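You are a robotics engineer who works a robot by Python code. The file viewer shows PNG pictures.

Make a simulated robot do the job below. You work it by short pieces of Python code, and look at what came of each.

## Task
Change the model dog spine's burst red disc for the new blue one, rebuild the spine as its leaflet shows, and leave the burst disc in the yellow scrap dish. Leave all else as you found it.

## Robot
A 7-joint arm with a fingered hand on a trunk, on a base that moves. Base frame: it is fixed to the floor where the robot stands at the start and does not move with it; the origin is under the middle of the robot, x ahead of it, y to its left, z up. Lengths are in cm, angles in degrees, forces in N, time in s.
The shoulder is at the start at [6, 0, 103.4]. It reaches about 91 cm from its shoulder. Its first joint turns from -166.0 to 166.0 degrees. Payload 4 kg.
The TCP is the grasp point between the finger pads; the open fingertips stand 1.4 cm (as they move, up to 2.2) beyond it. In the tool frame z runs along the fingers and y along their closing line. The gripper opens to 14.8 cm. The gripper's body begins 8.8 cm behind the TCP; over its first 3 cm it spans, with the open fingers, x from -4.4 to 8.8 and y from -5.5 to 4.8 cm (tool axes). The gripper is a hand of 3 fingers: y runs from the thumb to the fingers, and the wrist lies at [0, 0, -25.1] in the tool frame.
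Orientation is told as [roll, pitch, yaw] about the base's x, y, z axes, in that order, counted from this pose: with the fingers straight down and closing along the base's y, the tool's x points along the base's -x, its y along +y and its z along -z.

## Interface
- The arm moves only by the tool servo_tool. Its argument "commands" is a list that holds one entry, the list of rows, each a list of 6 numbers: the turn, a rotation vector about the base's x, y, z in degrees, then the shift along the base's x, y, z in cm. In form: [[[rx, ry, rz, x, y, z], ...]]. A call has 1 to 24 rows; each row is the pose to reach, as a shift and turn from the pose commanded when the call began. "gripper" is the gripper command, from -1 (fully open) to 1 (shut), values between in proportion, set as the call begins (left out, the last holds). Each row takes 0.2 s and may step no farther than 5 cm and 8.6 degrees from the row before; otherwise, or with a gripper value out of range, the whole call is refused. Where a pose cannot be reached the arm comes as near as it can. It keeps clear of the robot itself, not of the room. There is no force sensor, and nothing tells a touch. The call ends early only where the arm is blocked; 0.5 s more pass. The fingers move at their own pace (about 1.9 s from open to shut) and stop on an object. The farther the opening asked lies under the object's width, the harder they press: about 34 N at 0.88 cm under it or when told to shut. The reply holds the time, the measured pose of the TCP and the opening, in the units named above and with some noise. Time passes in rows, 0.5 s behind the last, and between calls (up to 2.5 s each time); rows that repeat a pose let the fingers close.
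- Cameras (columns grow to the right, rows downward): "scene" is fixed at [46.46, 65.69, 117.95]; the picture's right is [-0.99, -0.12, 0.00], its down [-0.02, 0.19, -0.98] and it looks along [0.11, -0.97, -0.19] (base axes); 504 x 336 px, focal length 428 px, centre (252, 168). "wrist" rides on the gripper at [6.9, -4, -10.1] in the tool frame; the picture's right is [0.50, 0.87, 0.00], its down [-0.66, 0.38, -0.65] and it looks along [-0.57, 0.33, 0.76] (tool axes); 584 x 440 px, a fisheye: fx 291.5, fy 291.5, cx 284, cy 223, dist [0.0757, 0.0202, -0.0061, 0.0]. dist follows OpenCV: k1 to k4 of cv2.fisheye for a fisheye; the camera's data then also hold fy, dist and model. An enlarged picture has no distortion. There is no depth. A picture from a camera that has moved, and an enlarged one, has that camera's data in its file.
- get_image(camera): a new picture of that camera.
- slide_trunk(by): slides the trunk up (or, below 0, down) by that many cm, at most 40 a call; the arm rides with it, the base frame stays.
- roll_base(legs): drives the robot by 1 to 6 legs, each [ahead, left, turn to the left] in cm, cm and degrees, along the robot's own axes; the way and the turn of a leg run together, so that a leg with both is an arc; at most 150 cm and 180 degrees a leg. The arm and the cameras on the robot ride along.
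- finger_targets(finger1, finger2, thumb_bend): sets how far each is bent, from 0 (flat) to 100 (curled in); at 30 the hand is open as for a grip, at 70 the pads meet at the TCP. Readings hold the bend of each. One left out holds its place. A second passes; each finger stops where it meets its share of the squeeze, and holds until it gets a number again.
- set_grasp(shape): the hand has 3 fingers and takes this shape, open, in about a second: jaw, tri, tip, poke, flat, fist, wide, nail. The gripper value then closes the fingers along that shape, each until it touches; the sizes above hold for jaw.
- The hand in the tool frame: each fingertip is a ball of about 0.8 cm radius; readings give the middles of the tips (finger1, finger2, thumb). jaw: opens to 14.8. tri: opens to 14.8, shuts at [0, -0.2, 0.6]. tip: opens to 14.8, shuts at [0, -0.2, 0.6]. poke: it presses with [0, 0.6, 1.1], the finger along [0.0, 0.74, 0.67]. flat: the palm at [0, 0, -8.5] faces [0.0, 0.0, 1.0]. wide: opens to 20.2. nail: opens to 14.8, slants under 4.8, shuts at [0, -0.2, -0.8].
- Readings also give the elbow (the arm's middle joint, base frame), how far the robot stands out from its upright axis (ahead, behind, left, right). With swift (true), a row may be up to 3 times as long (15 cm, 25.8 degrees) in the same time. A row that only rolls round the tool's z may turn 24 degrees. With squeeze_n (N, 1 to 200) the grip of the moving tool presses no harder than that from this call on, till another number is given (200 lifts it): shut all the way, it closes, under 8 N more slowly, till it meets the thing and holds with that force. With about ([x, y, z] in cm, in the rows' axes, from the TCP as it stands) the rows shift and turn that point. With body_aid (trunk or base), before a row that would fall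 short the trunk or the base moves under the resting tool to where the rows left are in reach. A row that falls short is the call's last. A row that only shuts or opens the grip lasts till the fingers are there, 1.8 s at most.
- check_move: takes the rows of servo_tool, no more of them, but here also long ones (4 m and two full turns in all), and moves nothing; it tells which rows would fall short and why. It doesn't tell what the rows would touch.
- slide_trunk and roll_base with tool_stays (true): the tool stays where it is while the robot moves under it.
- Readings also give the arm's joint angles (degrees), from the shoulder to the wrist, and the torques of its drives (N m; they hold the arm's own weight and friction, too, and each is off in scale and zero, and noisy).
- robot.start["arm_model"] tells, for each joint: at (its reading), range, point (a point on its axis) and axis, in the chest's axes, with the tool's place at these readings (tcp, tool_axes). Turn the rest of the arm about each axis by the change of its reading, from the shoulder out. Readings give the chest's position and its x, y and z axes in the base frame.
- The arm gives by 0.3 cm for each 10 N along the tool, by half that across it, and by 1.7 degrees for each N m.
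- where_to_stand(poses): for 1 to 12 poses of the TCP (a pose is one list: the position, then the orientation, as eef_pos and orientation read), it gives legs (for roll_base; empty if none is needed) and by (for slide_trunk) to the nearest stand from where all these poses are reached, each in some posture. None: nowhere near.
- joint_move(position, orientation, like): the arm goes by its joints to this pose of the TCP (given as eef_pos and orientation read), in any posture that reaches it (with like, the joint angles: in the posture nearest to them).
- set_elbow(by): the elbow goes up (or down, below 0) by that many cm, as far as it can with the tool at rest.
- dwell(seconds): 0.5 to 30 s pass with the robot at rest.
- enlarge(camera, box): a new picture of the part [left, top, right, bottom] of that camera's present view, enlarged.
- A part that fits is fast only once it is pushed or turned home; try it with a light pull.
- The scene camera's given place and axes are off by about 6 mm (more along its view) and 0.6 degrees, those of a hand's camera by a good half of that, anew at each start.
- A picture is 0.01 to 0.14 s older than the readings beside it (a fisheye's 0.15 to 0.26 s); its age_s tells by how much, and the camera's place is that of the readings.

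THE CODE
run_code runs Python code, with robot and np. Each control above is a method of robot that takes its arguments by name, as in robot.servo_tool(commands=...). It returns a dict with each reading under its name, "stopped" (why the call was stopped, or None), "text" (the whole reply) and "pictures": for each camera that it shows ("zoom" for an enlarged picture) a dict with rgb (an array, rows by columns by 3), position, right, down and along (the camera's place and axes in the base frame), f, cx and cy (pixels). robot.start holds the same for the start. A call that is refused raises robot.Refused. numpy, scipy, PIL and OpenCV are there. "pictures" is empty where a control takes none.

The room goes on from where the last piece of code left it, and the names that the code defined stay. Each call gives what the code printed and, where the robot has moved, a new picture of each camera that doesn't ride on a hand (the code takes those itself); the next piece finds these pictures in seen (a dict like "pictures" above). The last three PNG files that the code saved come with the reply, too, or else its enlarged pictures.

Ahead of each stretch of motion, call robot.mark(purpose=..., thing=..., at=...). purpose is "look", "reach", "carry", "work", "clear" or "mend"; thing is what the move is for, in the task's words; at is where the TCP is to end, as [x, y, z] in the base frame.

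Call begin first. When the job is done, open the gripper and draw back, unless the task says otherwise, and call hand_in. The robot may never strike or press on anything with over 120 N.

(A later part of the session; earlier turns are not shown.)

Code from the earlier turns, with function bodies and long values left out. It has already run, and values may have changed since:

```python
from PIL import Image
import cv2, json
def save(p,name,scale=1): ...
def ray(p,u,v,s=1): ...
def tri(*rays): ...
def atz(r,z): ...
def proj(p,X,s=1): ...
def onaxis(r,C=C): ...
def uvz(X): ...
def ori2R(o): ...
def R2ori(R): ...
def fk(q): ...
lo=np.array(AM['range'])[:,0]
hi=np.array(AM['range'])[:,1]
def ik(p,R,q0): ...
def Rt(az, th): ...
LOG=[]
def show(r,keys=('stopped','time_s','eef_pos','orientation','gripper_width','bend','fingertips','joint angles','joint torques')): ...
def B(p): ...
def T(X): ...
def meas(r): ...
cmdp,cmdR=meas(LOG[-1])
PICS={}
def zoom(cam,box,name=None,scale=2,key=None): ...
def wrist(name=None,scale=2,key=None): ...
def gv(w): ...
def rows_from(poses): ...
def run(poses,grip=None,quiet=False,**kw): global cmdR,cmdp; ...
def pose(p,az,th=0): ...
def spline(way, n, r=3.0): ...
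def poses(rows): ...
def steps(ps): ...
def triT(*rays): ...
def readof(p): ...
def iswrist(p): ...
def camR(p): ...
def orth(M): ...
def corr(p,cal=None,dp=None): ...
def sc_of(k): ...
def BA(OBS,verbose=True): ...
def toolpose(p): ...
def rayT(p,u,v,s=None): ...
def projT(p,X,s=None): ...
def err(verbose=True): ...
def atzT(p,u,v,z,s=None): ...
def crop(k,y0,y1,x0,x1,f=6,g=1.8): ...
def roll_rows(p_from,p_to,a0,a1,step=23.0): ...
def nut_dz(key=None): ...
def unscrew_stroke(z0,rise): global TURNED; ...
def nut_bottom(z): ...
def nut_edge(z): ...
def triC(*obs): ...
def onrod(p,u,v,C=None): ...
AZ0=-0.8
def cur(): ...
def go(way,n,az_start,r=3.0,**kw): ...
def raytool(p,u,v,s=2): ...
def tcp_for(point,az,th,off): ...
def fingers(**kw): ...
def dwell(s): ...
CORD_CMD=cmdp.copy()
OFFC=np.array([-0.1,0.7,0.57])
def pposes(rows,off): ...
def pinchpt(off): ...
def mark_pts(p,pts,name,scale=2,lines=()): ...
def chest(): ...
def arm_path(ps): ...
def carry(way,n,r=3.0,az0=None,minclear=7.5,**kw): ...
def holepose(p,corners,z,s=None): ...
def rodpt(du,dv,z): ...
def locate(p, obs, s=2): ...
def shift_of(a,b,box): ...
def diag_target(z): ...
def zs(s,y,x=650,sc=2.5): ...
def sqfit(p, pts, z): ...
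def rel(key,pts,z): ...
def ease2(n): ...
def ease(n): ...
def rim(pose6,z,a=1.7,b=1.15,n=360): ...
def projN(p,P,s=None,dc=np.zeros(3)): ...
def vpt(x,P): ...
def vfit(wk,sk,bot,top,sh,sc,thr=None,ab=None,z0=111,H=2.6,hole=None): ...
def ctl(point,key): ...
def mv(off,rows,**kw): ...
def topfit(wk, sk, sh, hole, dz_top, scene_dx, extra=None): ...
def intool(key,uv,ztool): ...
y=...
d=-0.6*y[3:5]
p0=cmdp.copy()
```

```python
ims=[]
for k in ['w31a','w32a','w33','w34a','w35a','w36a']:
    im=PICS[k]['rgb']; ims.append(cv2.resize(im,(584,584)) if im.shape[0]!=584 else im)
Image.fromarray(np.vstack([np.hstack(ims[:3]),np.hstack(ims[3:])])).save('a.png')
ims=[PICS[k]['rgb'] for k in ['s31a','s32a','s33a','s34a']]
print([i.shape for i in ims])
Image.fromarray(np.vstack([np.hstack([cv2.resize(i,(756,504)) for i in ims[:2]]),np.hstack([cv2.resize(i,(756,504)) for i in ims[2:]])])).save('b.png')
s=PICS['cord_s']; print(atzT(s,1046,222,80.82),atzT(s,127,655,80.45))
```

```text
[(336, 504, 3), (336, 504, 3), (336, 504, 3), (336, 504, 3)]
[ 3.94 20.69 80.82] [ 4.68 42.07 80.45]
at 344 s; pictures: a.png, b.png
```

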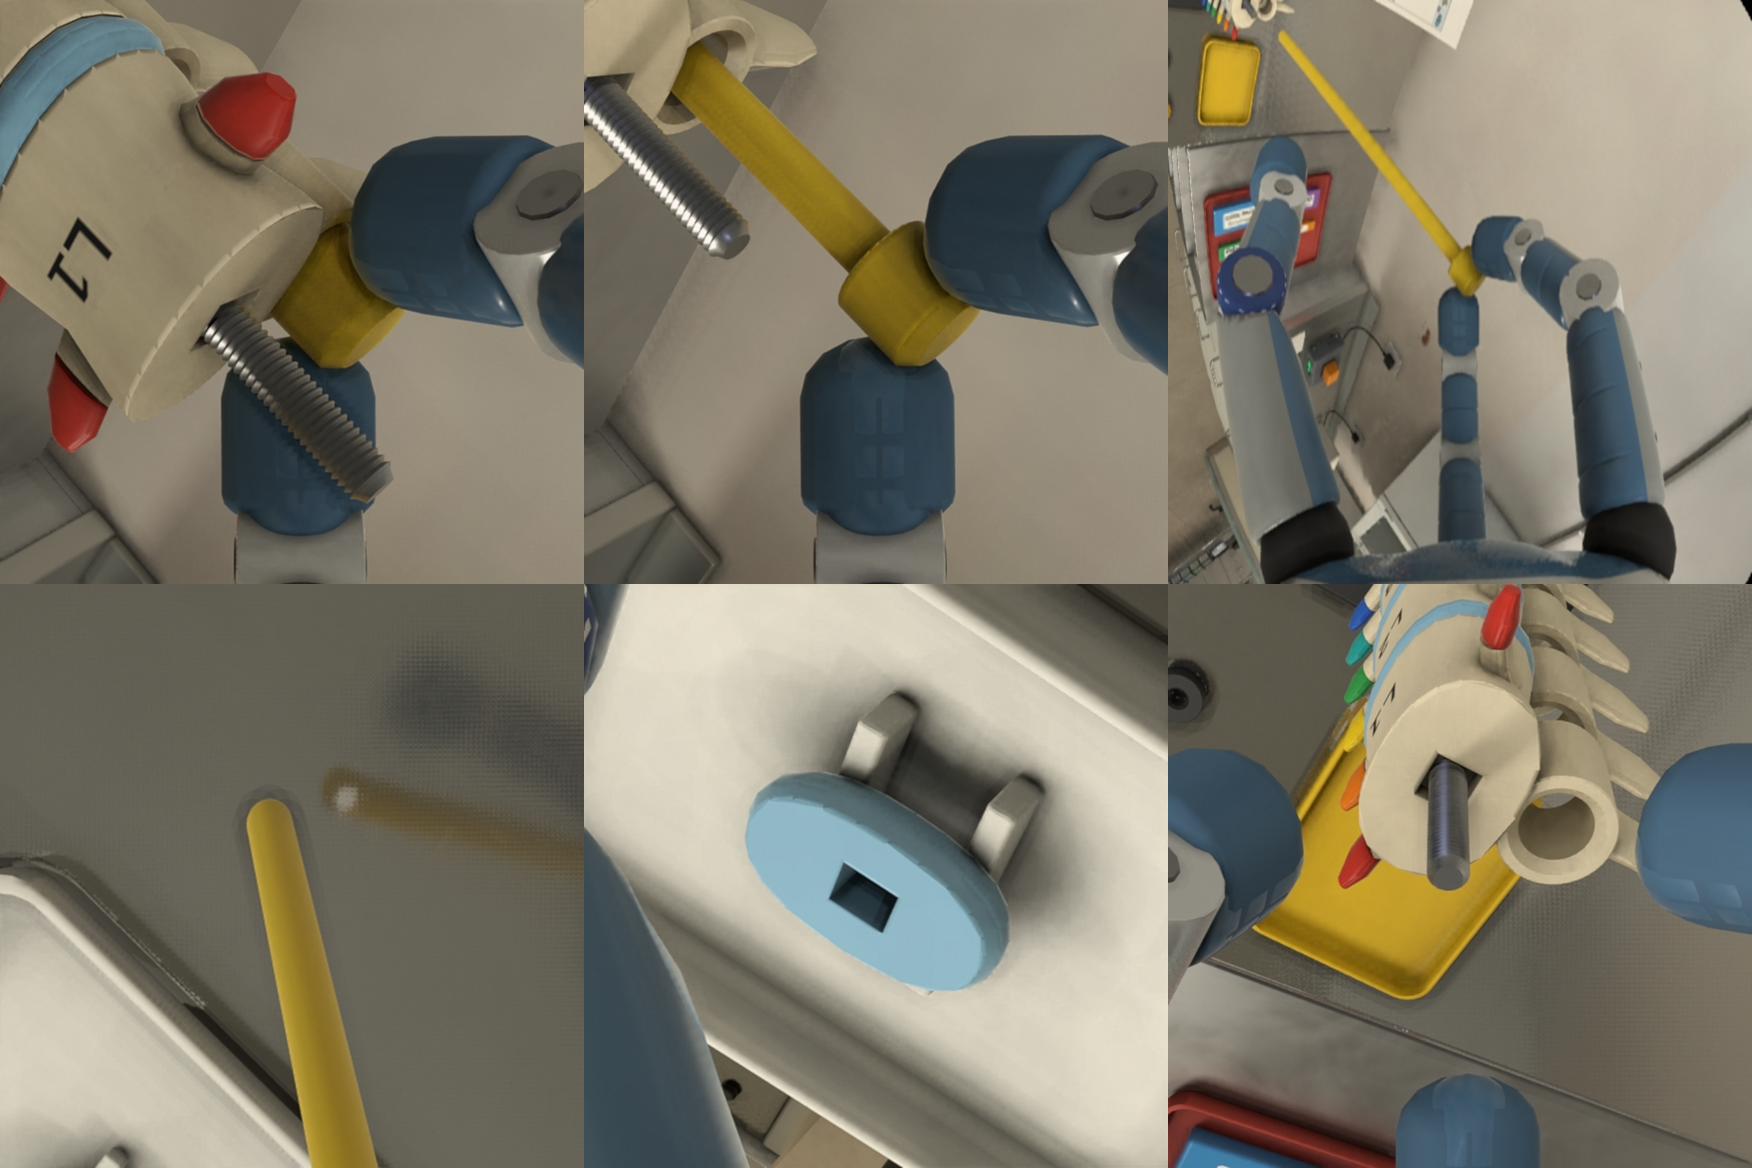

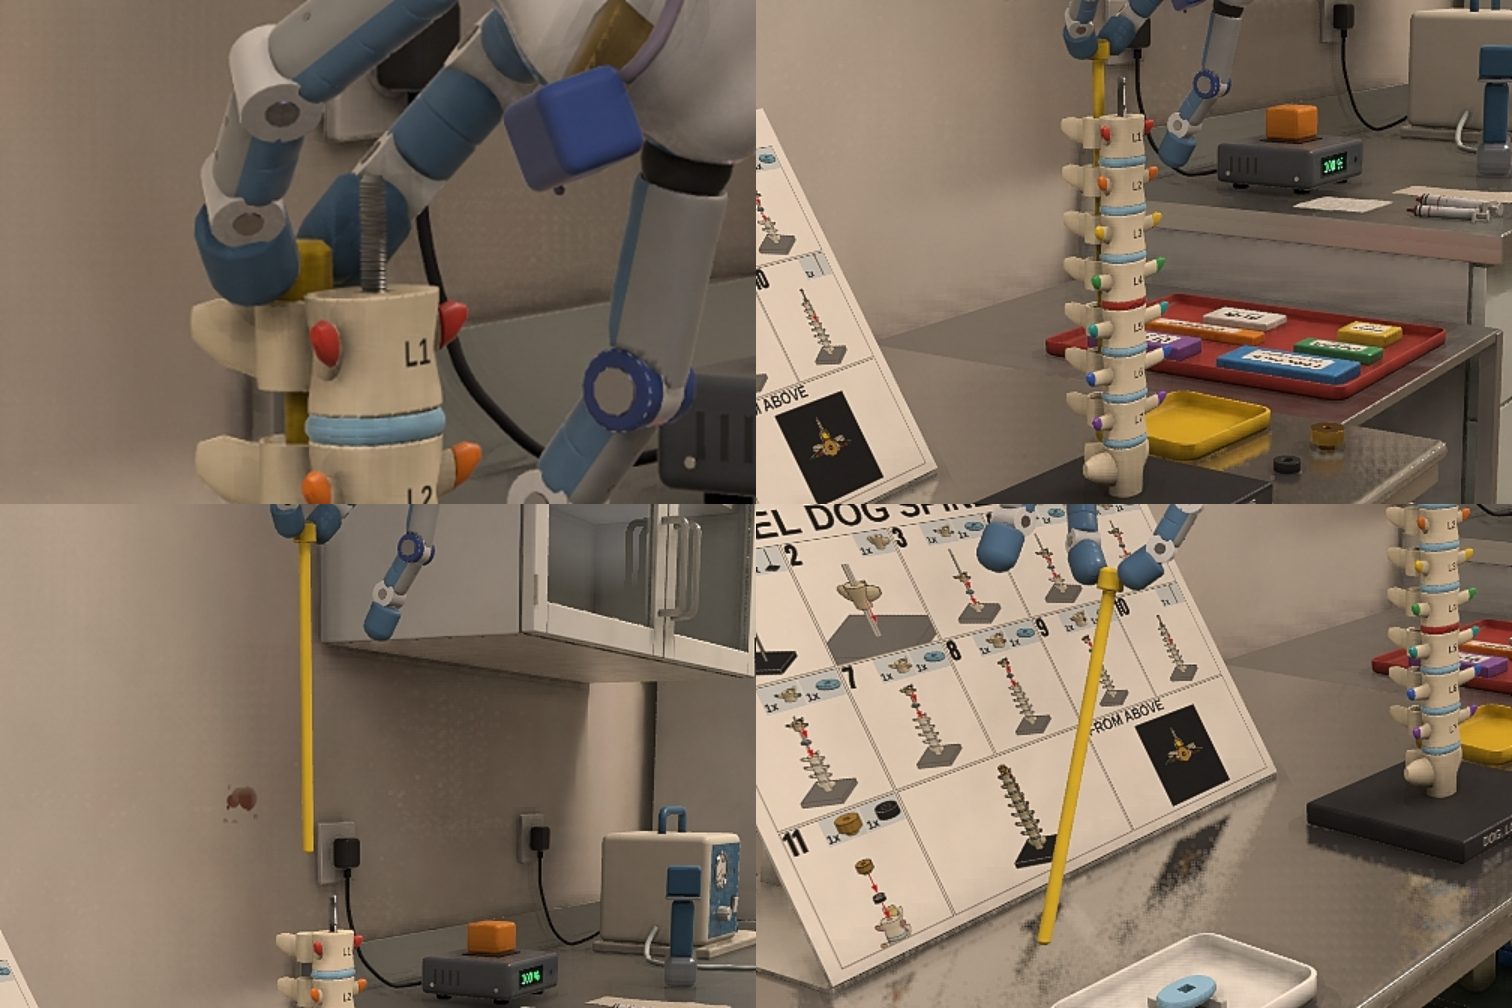

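```python
robot.mark(purpose='clear',thing='vertebra L1',at=B(cmdp+[0,0,5]).tolist())
r=run([pose(cmdp,AZ0-0.8,0)],grip=gv(4.6),quiet=True)
OFFC=np.array([0,0.73,0.6]); AC=-92.0; TC=-10
HEAD=np.array([3.85,20.75,80.9])
g=tcp_for(HEAD,AC,TC,OFFC)-np.array([0,-0.2,0.18]); print(g)
robot.mark(purpose='reach',thing='yellow cord',at=B(g).tolist())
p0=cmdp.copy()
way=[[p0[0],p0[1],113,AZ0,0],[2.5,12,111,-35,-2],[g[0],g[1],100,-75,-7],[g[0],g[1],90,AC,TC],[g[0],g[1],84.2,AC,TC]]
ps=poses(spline([[*cmdp,AZ0-0.8,0]]+way,24,r=[2,6,6,3])); print(steps(ps),[round(float(a),1) for a,_ in arm_path(ps)])
r=carry(way,24,r=[2,6,6,3],minclear=4)
fingers(finger1=62,finger2=62,thumb_bend=0)
err()
zoom('wrist',[190,90,390,290],'b.png',2,'q0')
wrist('a.png',2,'q0w')
zoom('scene',[105,225,185,278],'c.png',2.5,'q0s')
```

```text
[ 3.87 21.56 81.44]
(np.float64(2.73), np.float64(6.43)) [5.8, 7.3, 9.6, 11.5, 11.6, 12.3, 13.3, 14.4, 15.4, 16.3, 17.0, 17.8, 18.8, 19.9, 20.6, 20.8, 19.8, 18.4, 17.3, 16.6, 16.2, 16.0, 15.9, 15.9]
steps (np.float64(2.73), np.float64(6.43)) clear 5.8 q end [-10.  45.  10.  81.   3.  51. 107.] every row is in reach
stopped None t 350.3 tcp [ 3.84 21.39 84.42] err [-0.03 -0.18  0.22] rot err [0.2  0.09 0.1 ] w 6.3
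   bend [53.0, 53.0, 53.0] tips [[3.41, 2.03, 0.64], [-3.47, 1.94, 0.58], [-0.05, -3.9, 0.61]] q [-10.2, 45.0, 9.5, 80.6, 3.8, 51.7, 106.1] tau [0.63, -17.7, 1.25, -5.87, 0.23, -0.15, -0.05] chest z 103.32
t 351.6 bend [58.0, 59.0, 42.0] tips [[2.4, 1.48, 0.63], [-2.39, 1.52, 0.66], [0.05, -6.57, 0.53]] stopped None
true tcp [ 3.7  21.3  84.45] minus cmd [-0.18 -0.26  0.25] rot [0.15 0.16 0.21]
at 352 s; pictures: scene, b.png, a.png, c.png
```

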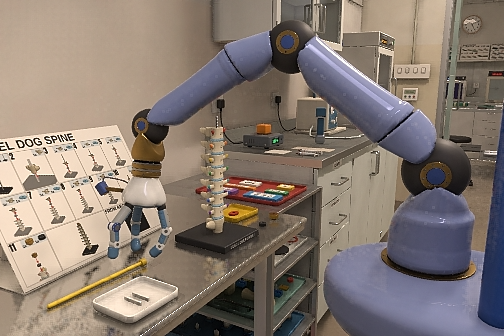

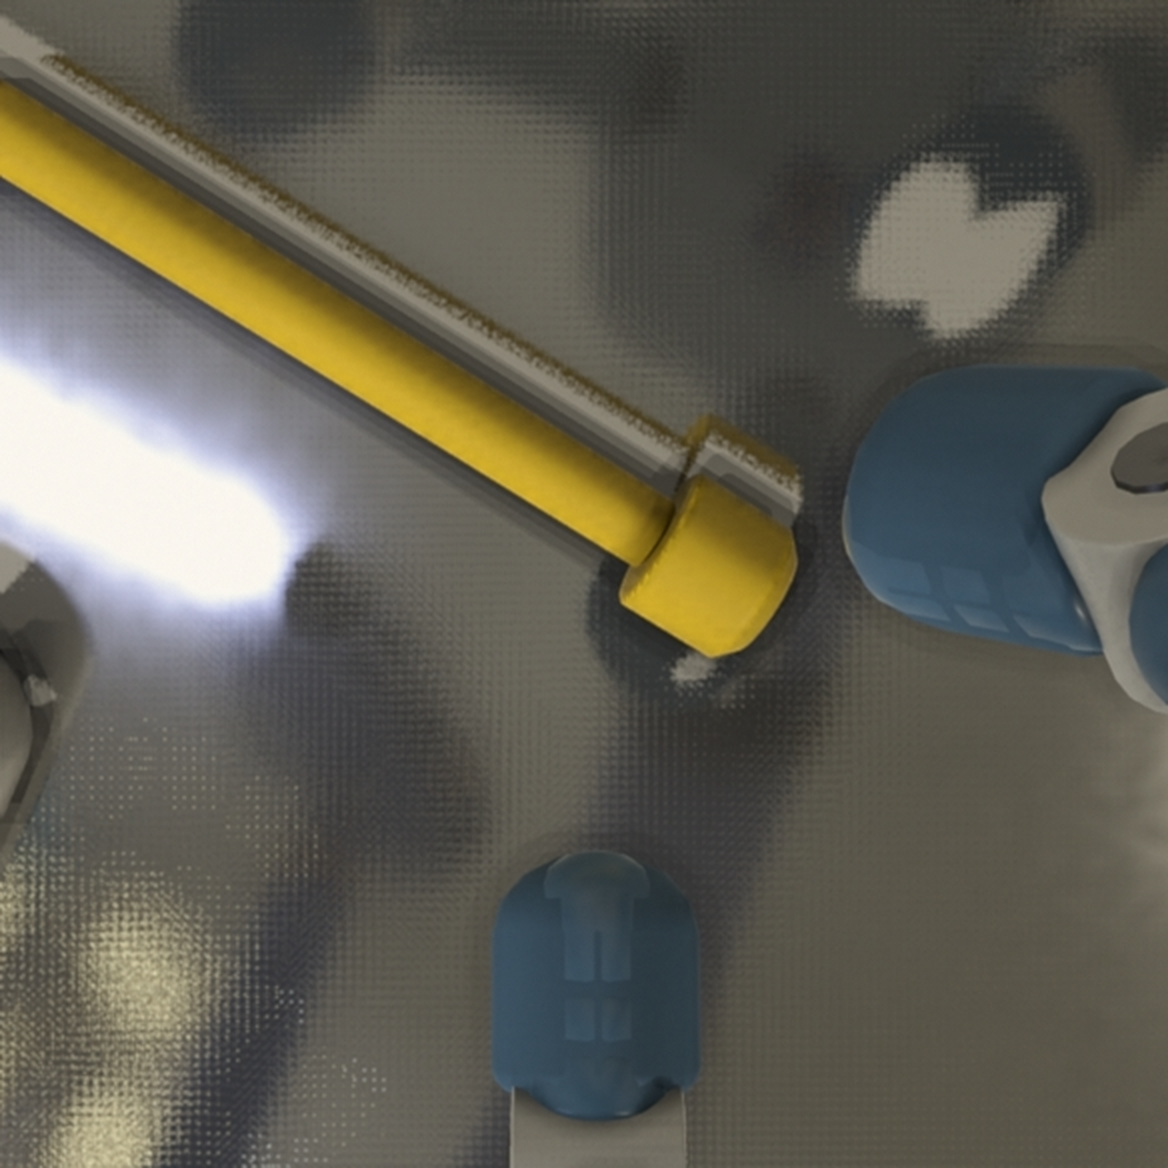

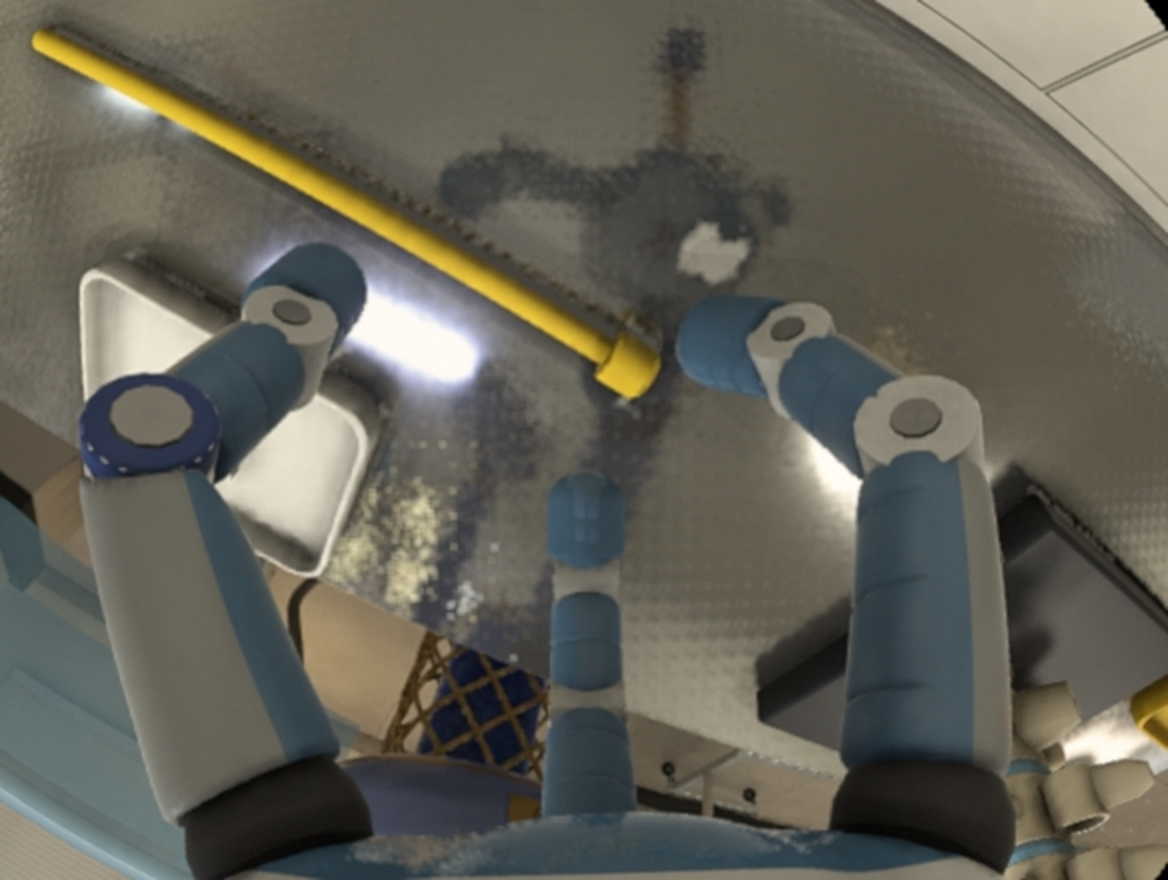

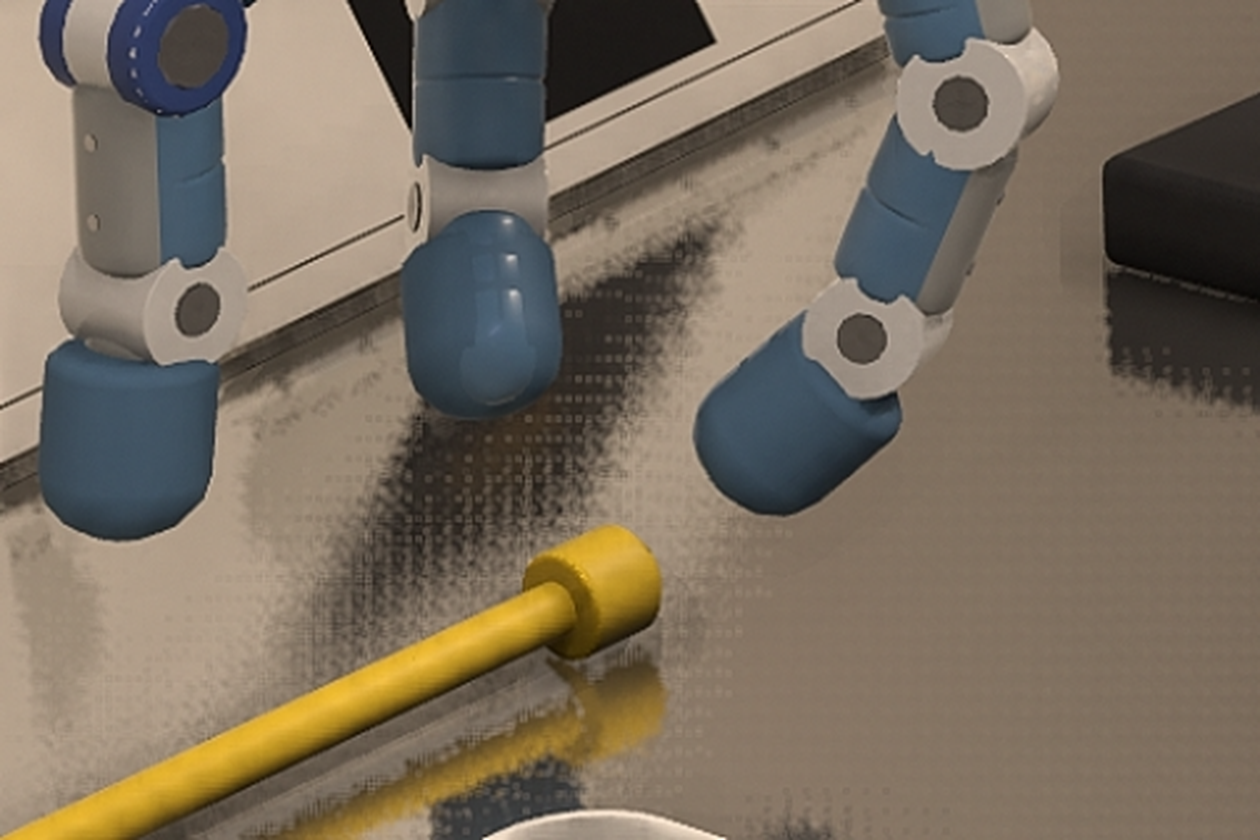

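```python
print(triC(('q0',708,568),('q0s',594,592)), atzT(PICS['q0'],708,568,80.82), atzT(PICS['q0s'],594,592,80.82))
a=atzT(PICS['q0'],652,531,80.8); b=atzT(PICS['q0'],0,129,80.65); c=atzT(PICS['q0w'],42,41,80.45); print(a,b,c,np.degrees(np.arctan2(*(b-a)[1::-1])),np.degrees(np.arctan2(*(c-a)[1::-1])))
# head outline overlay
H0=atzT(PICS['q0'],708,568,80.82); ax=np.array([0.035,0.999,-0.017]); e1=np.cross(ax,[0,0,1]); e1/=np.linalg.norm(e1); e2=np.cross(ax,e1)
tt=np.linspace(0,2*np.pi,40); L=[[H0+ax*k+0.75*(np.cos(t)*e1+np.sin(t)*e2) for t in tt] for k in (-0.65,0.65)]
mark_pts(PICS['q0'],[H0],'a.png',2,L); print(toolpose(PICS['q0'])[0],toolpose(PICS['q0w'])[0])
```

```text
(array([ 3.81, 20.69, 80.84]), array([0.13, 0.13])) [ 3.71 20.57 80.82] [ 3.83 20.85 80.82]
[ 3.75 21.26 80.8 ] [ 3.95 28.5  80.65] [ 4.38 41.9  80.45] 88.41730883405525 88.24866986948395
[ 3.7  21.3  84.45] [ 3.7  21.3  84.45]
at 352 s; pictures: a.png
```

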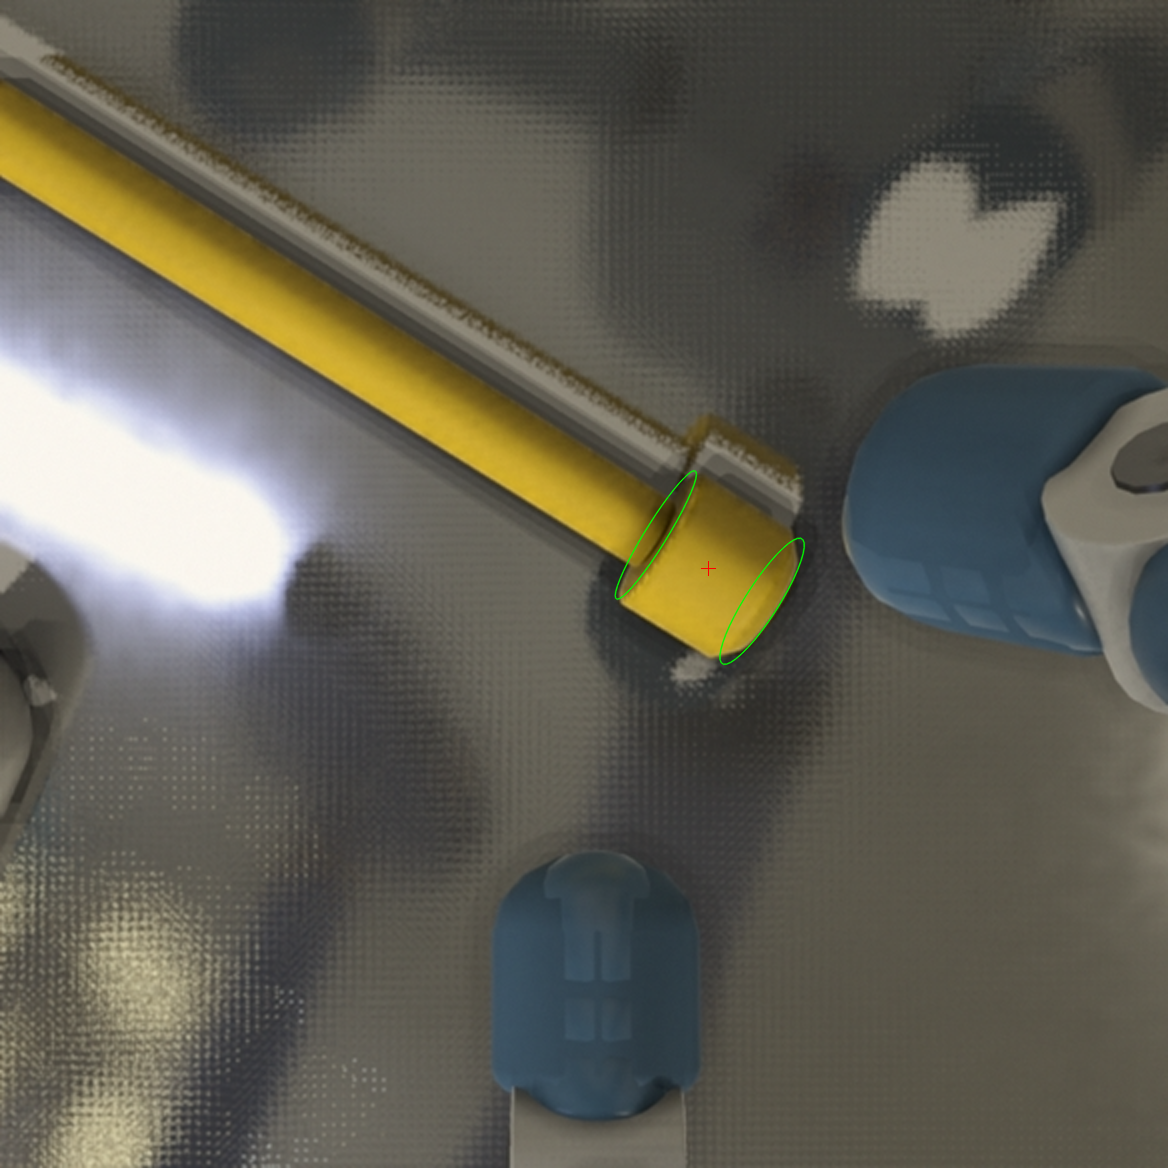

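```python
p0=cmdp.copy(); g=np.array([p0[0]-0.02,p0[1]-0.03,81.47])
r=run([pose(p0+(g-p0)*s,AC,TC) for s in list(ease(7))+[1]],squeeze_n=9)
err()
zoom('wrist',[230,130,380,280],'b.png',2,'q1')
zoom('scene',[120,245,165,275],'c.png',2.5,'q1s')
```

```text
stopped None t 353.7 tcp [ 3.69 21.52 81.83] err [-0.16 -0.01  0.36] rot err [ 0.1 -0.1  0.1] w 9.81
   bend [62.0, 62.0, 34.0] tips [[2.02, 1.11, 0.61], [-1.91, 1.26, 0.62], [-0.03, -10.08, -0.44]] q [-10.4, 47.4, 9.2, 81.4, 3.8, 48.5, 105.7] tau [0.35, -16.16, 0.92, -4.55, 0.08, 0.13, 0.0] chest z 103.32
true tcp [ 3.76 21.37 81.8 ] minus cmd [-0.09 -0.17  0.33] rot [ 0.21 -0.05  0.06]
at 354 s; pictures: scene, b.png, c.png
```

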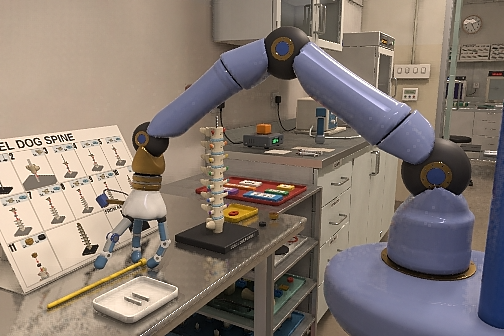

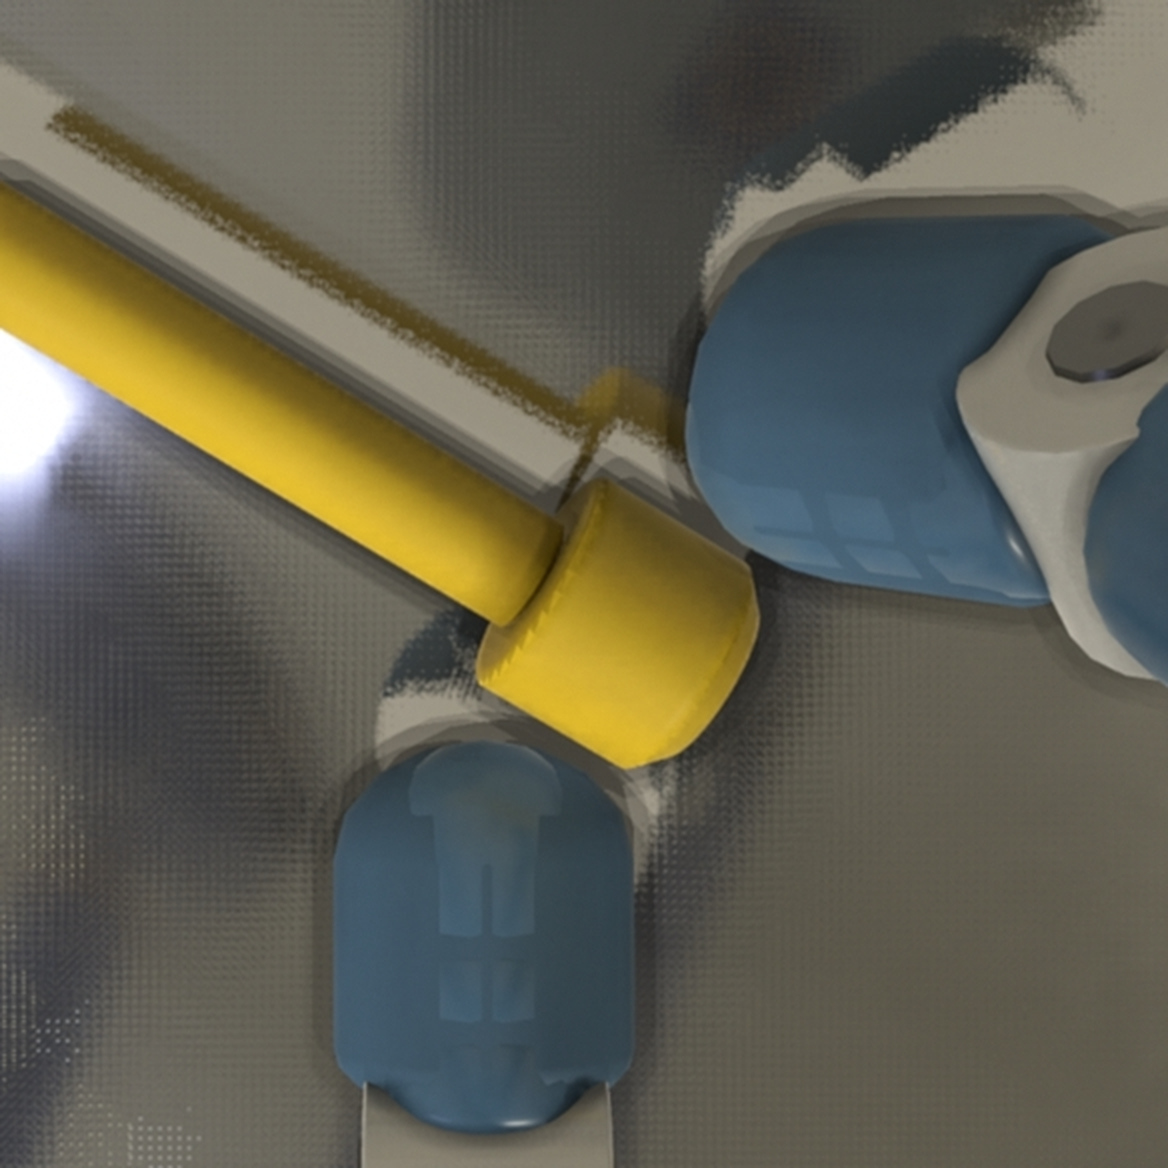

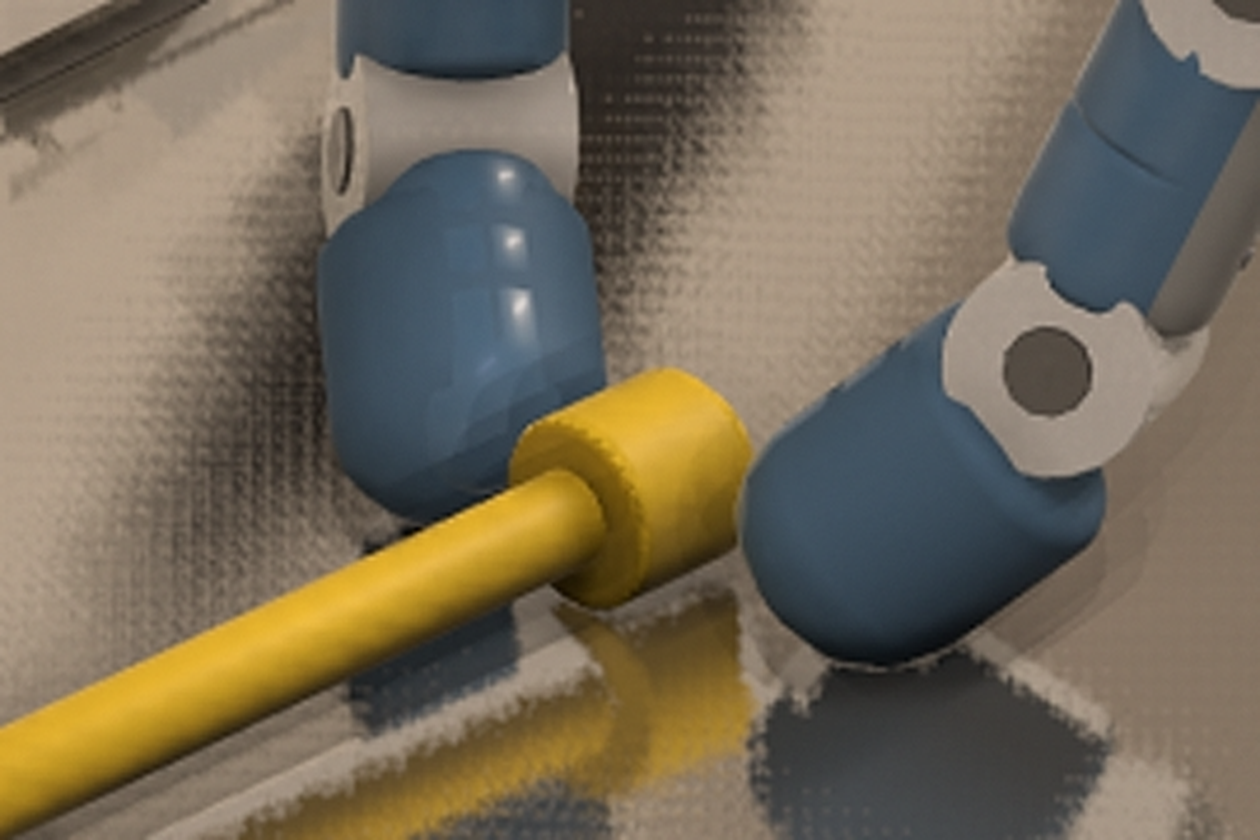

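```python
fingers(finger1=74,finger2=74)
zoom('wrist',[230,130,380,280],'b.png',2,'q2')
zoom('scene',[120,245,165,275],'c.png',2.5,'q2s')
```

```text
t 354.6 bend [63.0, 63.0, 32.0] tips [[1.74, 1.05, 0.67], [-1.68, 0.99, 0.71], [-0.03, -10.75, -1.13]] stopped None
at 355 s; pictures: scene, b.png, c.png
```

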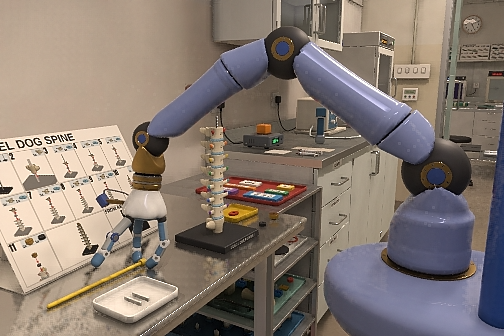

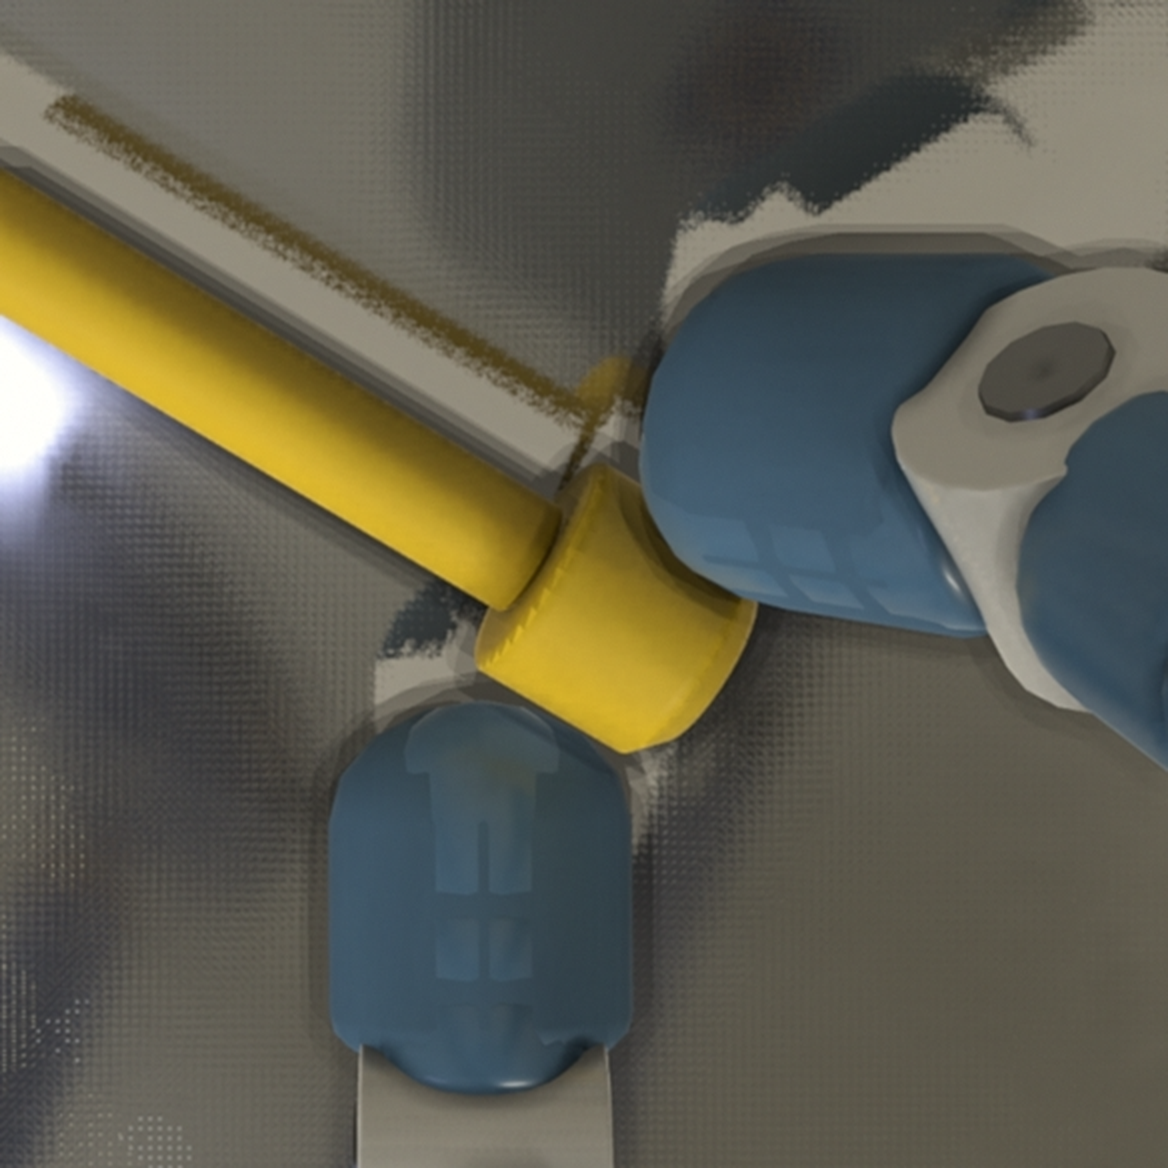

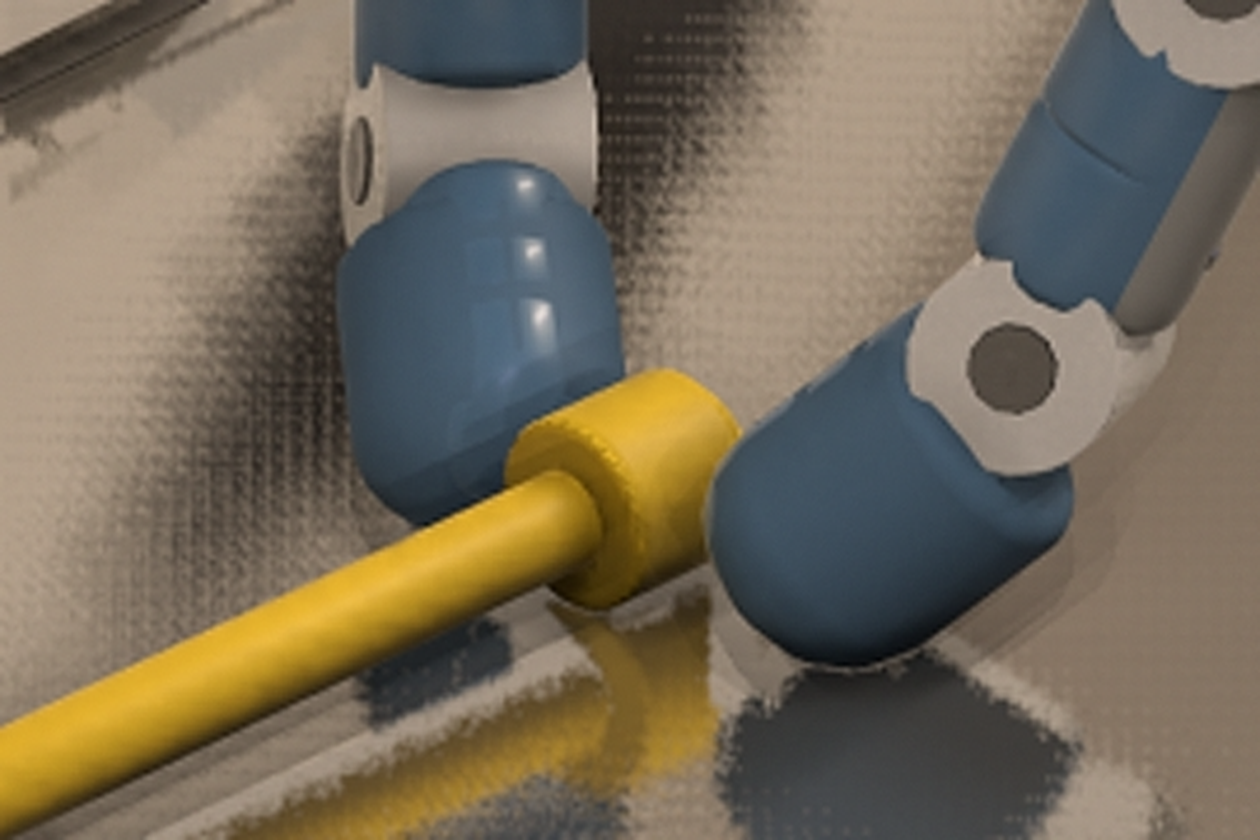

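```python
p0=cmdp.copy()
r=run([pose(p0+[0.03,0,0.14],AC,TC)]*2)
fingers(finger1=76,finger2=76)
zoom('wrist',[230,130,380,280],'b.png',2,'q3')
zoom('scene',[120,245,165,275],'c.png',2.5,'q3s')
```

```text
stopped None t 355.5 tcp [ 3.66 21.54 81.93] err [-0.22  0.01  0.32] rot err [0.11 0.2  0.2 ] w 10.73
   bend [62.0, 63.0, 31.0] tips [[1.81, 0.97, 0.63], [-1.83, 1.04, 0.71], [0.03, -10.8, -1.07]] q [-10.4, 47.4, 9.2, 81.1, 3.8, 48.8, 105.7] tau [0.56, -16.97, 1.2, -5.29, 0.18, -0.04, -0.05] chest z 103.32
t 356.4 bend [66.0, 66.0, 1.0] tips [[1.41, 0.82, 0.48], [-1.34, 0.71, 0.52], [-0.04, -11.79, -1.89]] stopped None
at 356 s; pictures: scene, b.png, c.png
```

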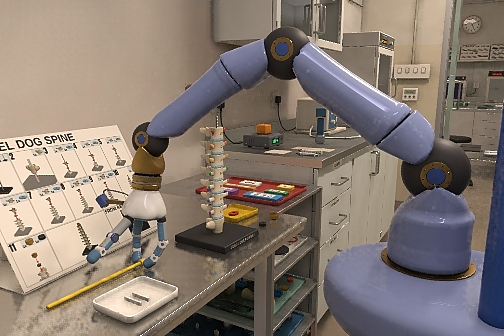

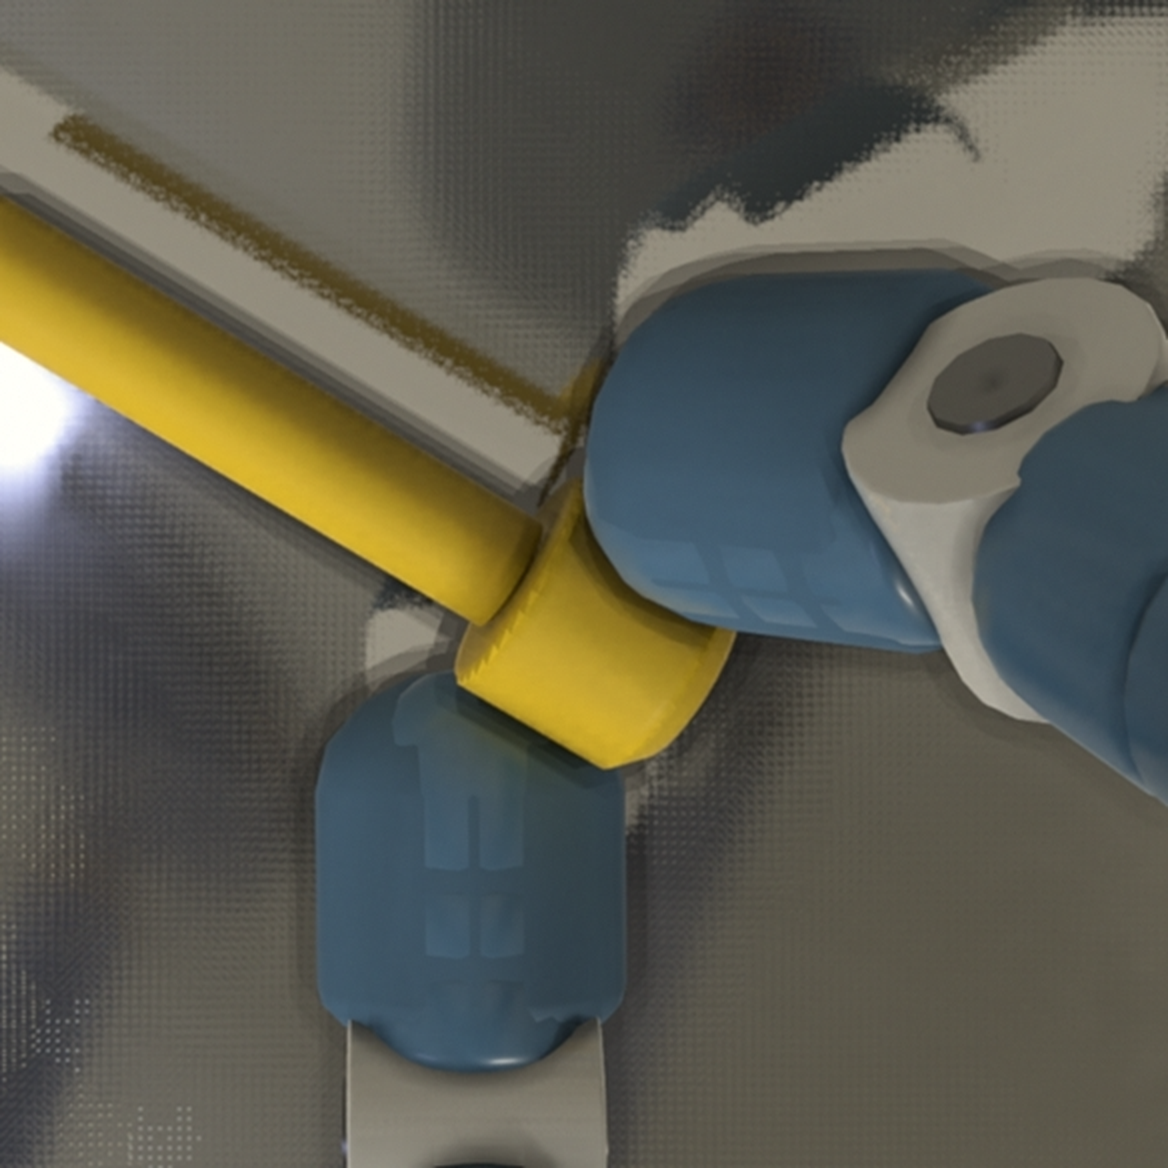

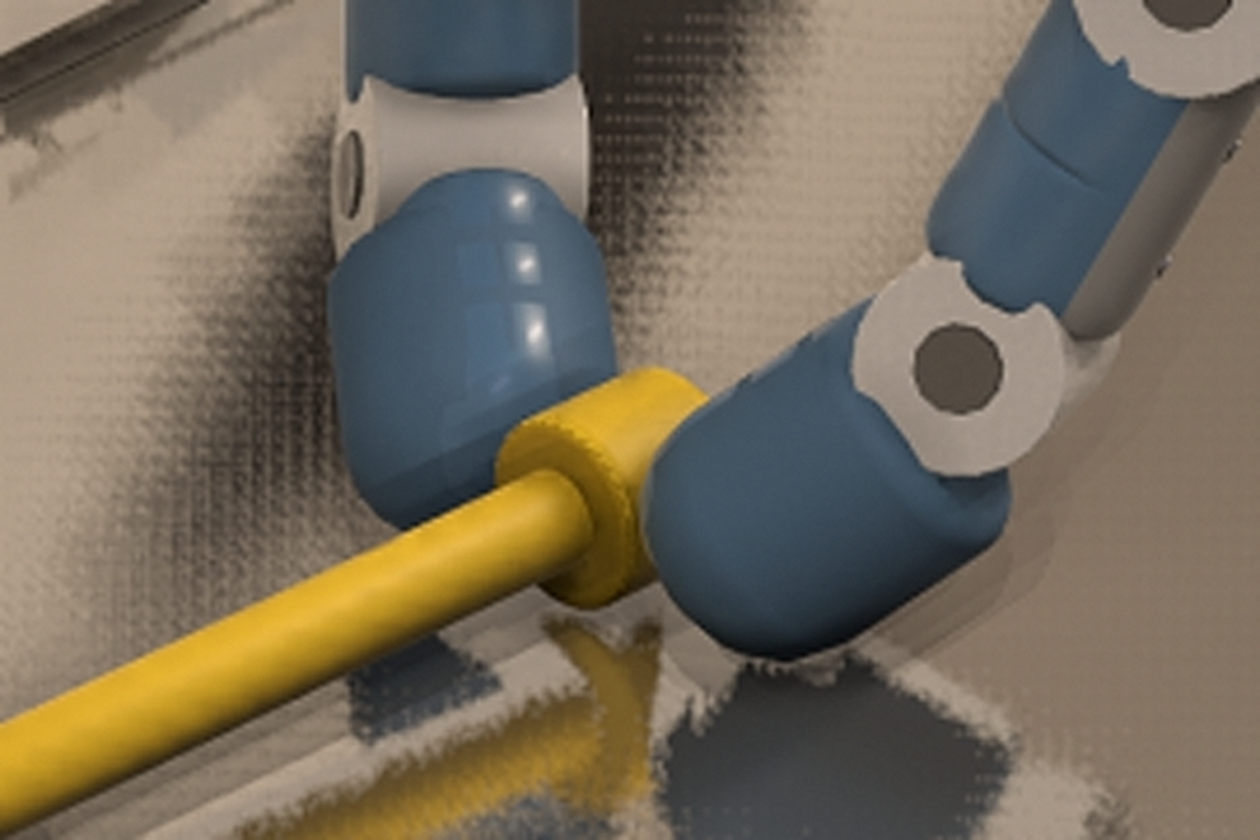

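```python
robot.mark(purpose='carry',thing='yellow cord',at=B([0.9,-0.64,108.3]).tolist())
P0=pinchpt(OFFC); print(P0)
def liftrow(el):
    f=el/72; z=P0[2]+21.4*np.sin(np.radians(el))
    yaw=max(0,(el-45)/27)**2*14
    return [P0[0]+0.3*f,P0[1]-6*f*f,z,AC+yaw,TC+48*f]
full=pposes([liftrow(e) for e in np.linspace(4,72,18)],OFFC); print(robot.check_move(commands=[rows_from(full)])['text'][:200],[round(float(a),1) for a,_ in arm_path(full)],arm_path(full)[-1][1])
r=run(pposes([liftrow(26*s) for s in ease(9)],OFFC))
zoom('wrist',[230,130,380,280],'b.png',2,'q4')
zoom('scene',[40,200,200,320],'c.png',2.5,'q4s')
```

```text
[ 3.86 20.92 80.89]
every row is in reach
fingertips at the last pose, as now bent (base frame): [[77.9, -22.4, 101.5], [75.1, -21.7, 101.4], [79.0, -11.0, 95.6]] [16.8, 18.1, 19.3, 20.4, 21.6, 22.6, 23.4, 23.5, 23.7, 23.7, 23.8, 23.7, 23.7, 23.5, 23.4, 23.1, 22.7, 22.3] [-34.74  42.23  -8.13  63.03 -30.91  87.18 110.82]
stopped None t 358.6 tcp [ 3.89 20.83 90.91] err [-0.1  -0.11  0.13] rot err [ 0.13 -0.    0.1 ] w 11.4
   bend [66.0, 66.0, 11.0] tips [[1.41, 0.82, 0.48], [-1.34, 0.71, 0.52], [0.04, -11.88, -1.98]] q [-22.0, 44.4, 1.6, 68.3, -8.2, 70.6, 117.8] tau [0.62, -18.05, 0.35, -6.24, -0.01, -0.04, -0.05] chest z 103.35
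at 359 s; pictures: scene, b.png, c.png
```

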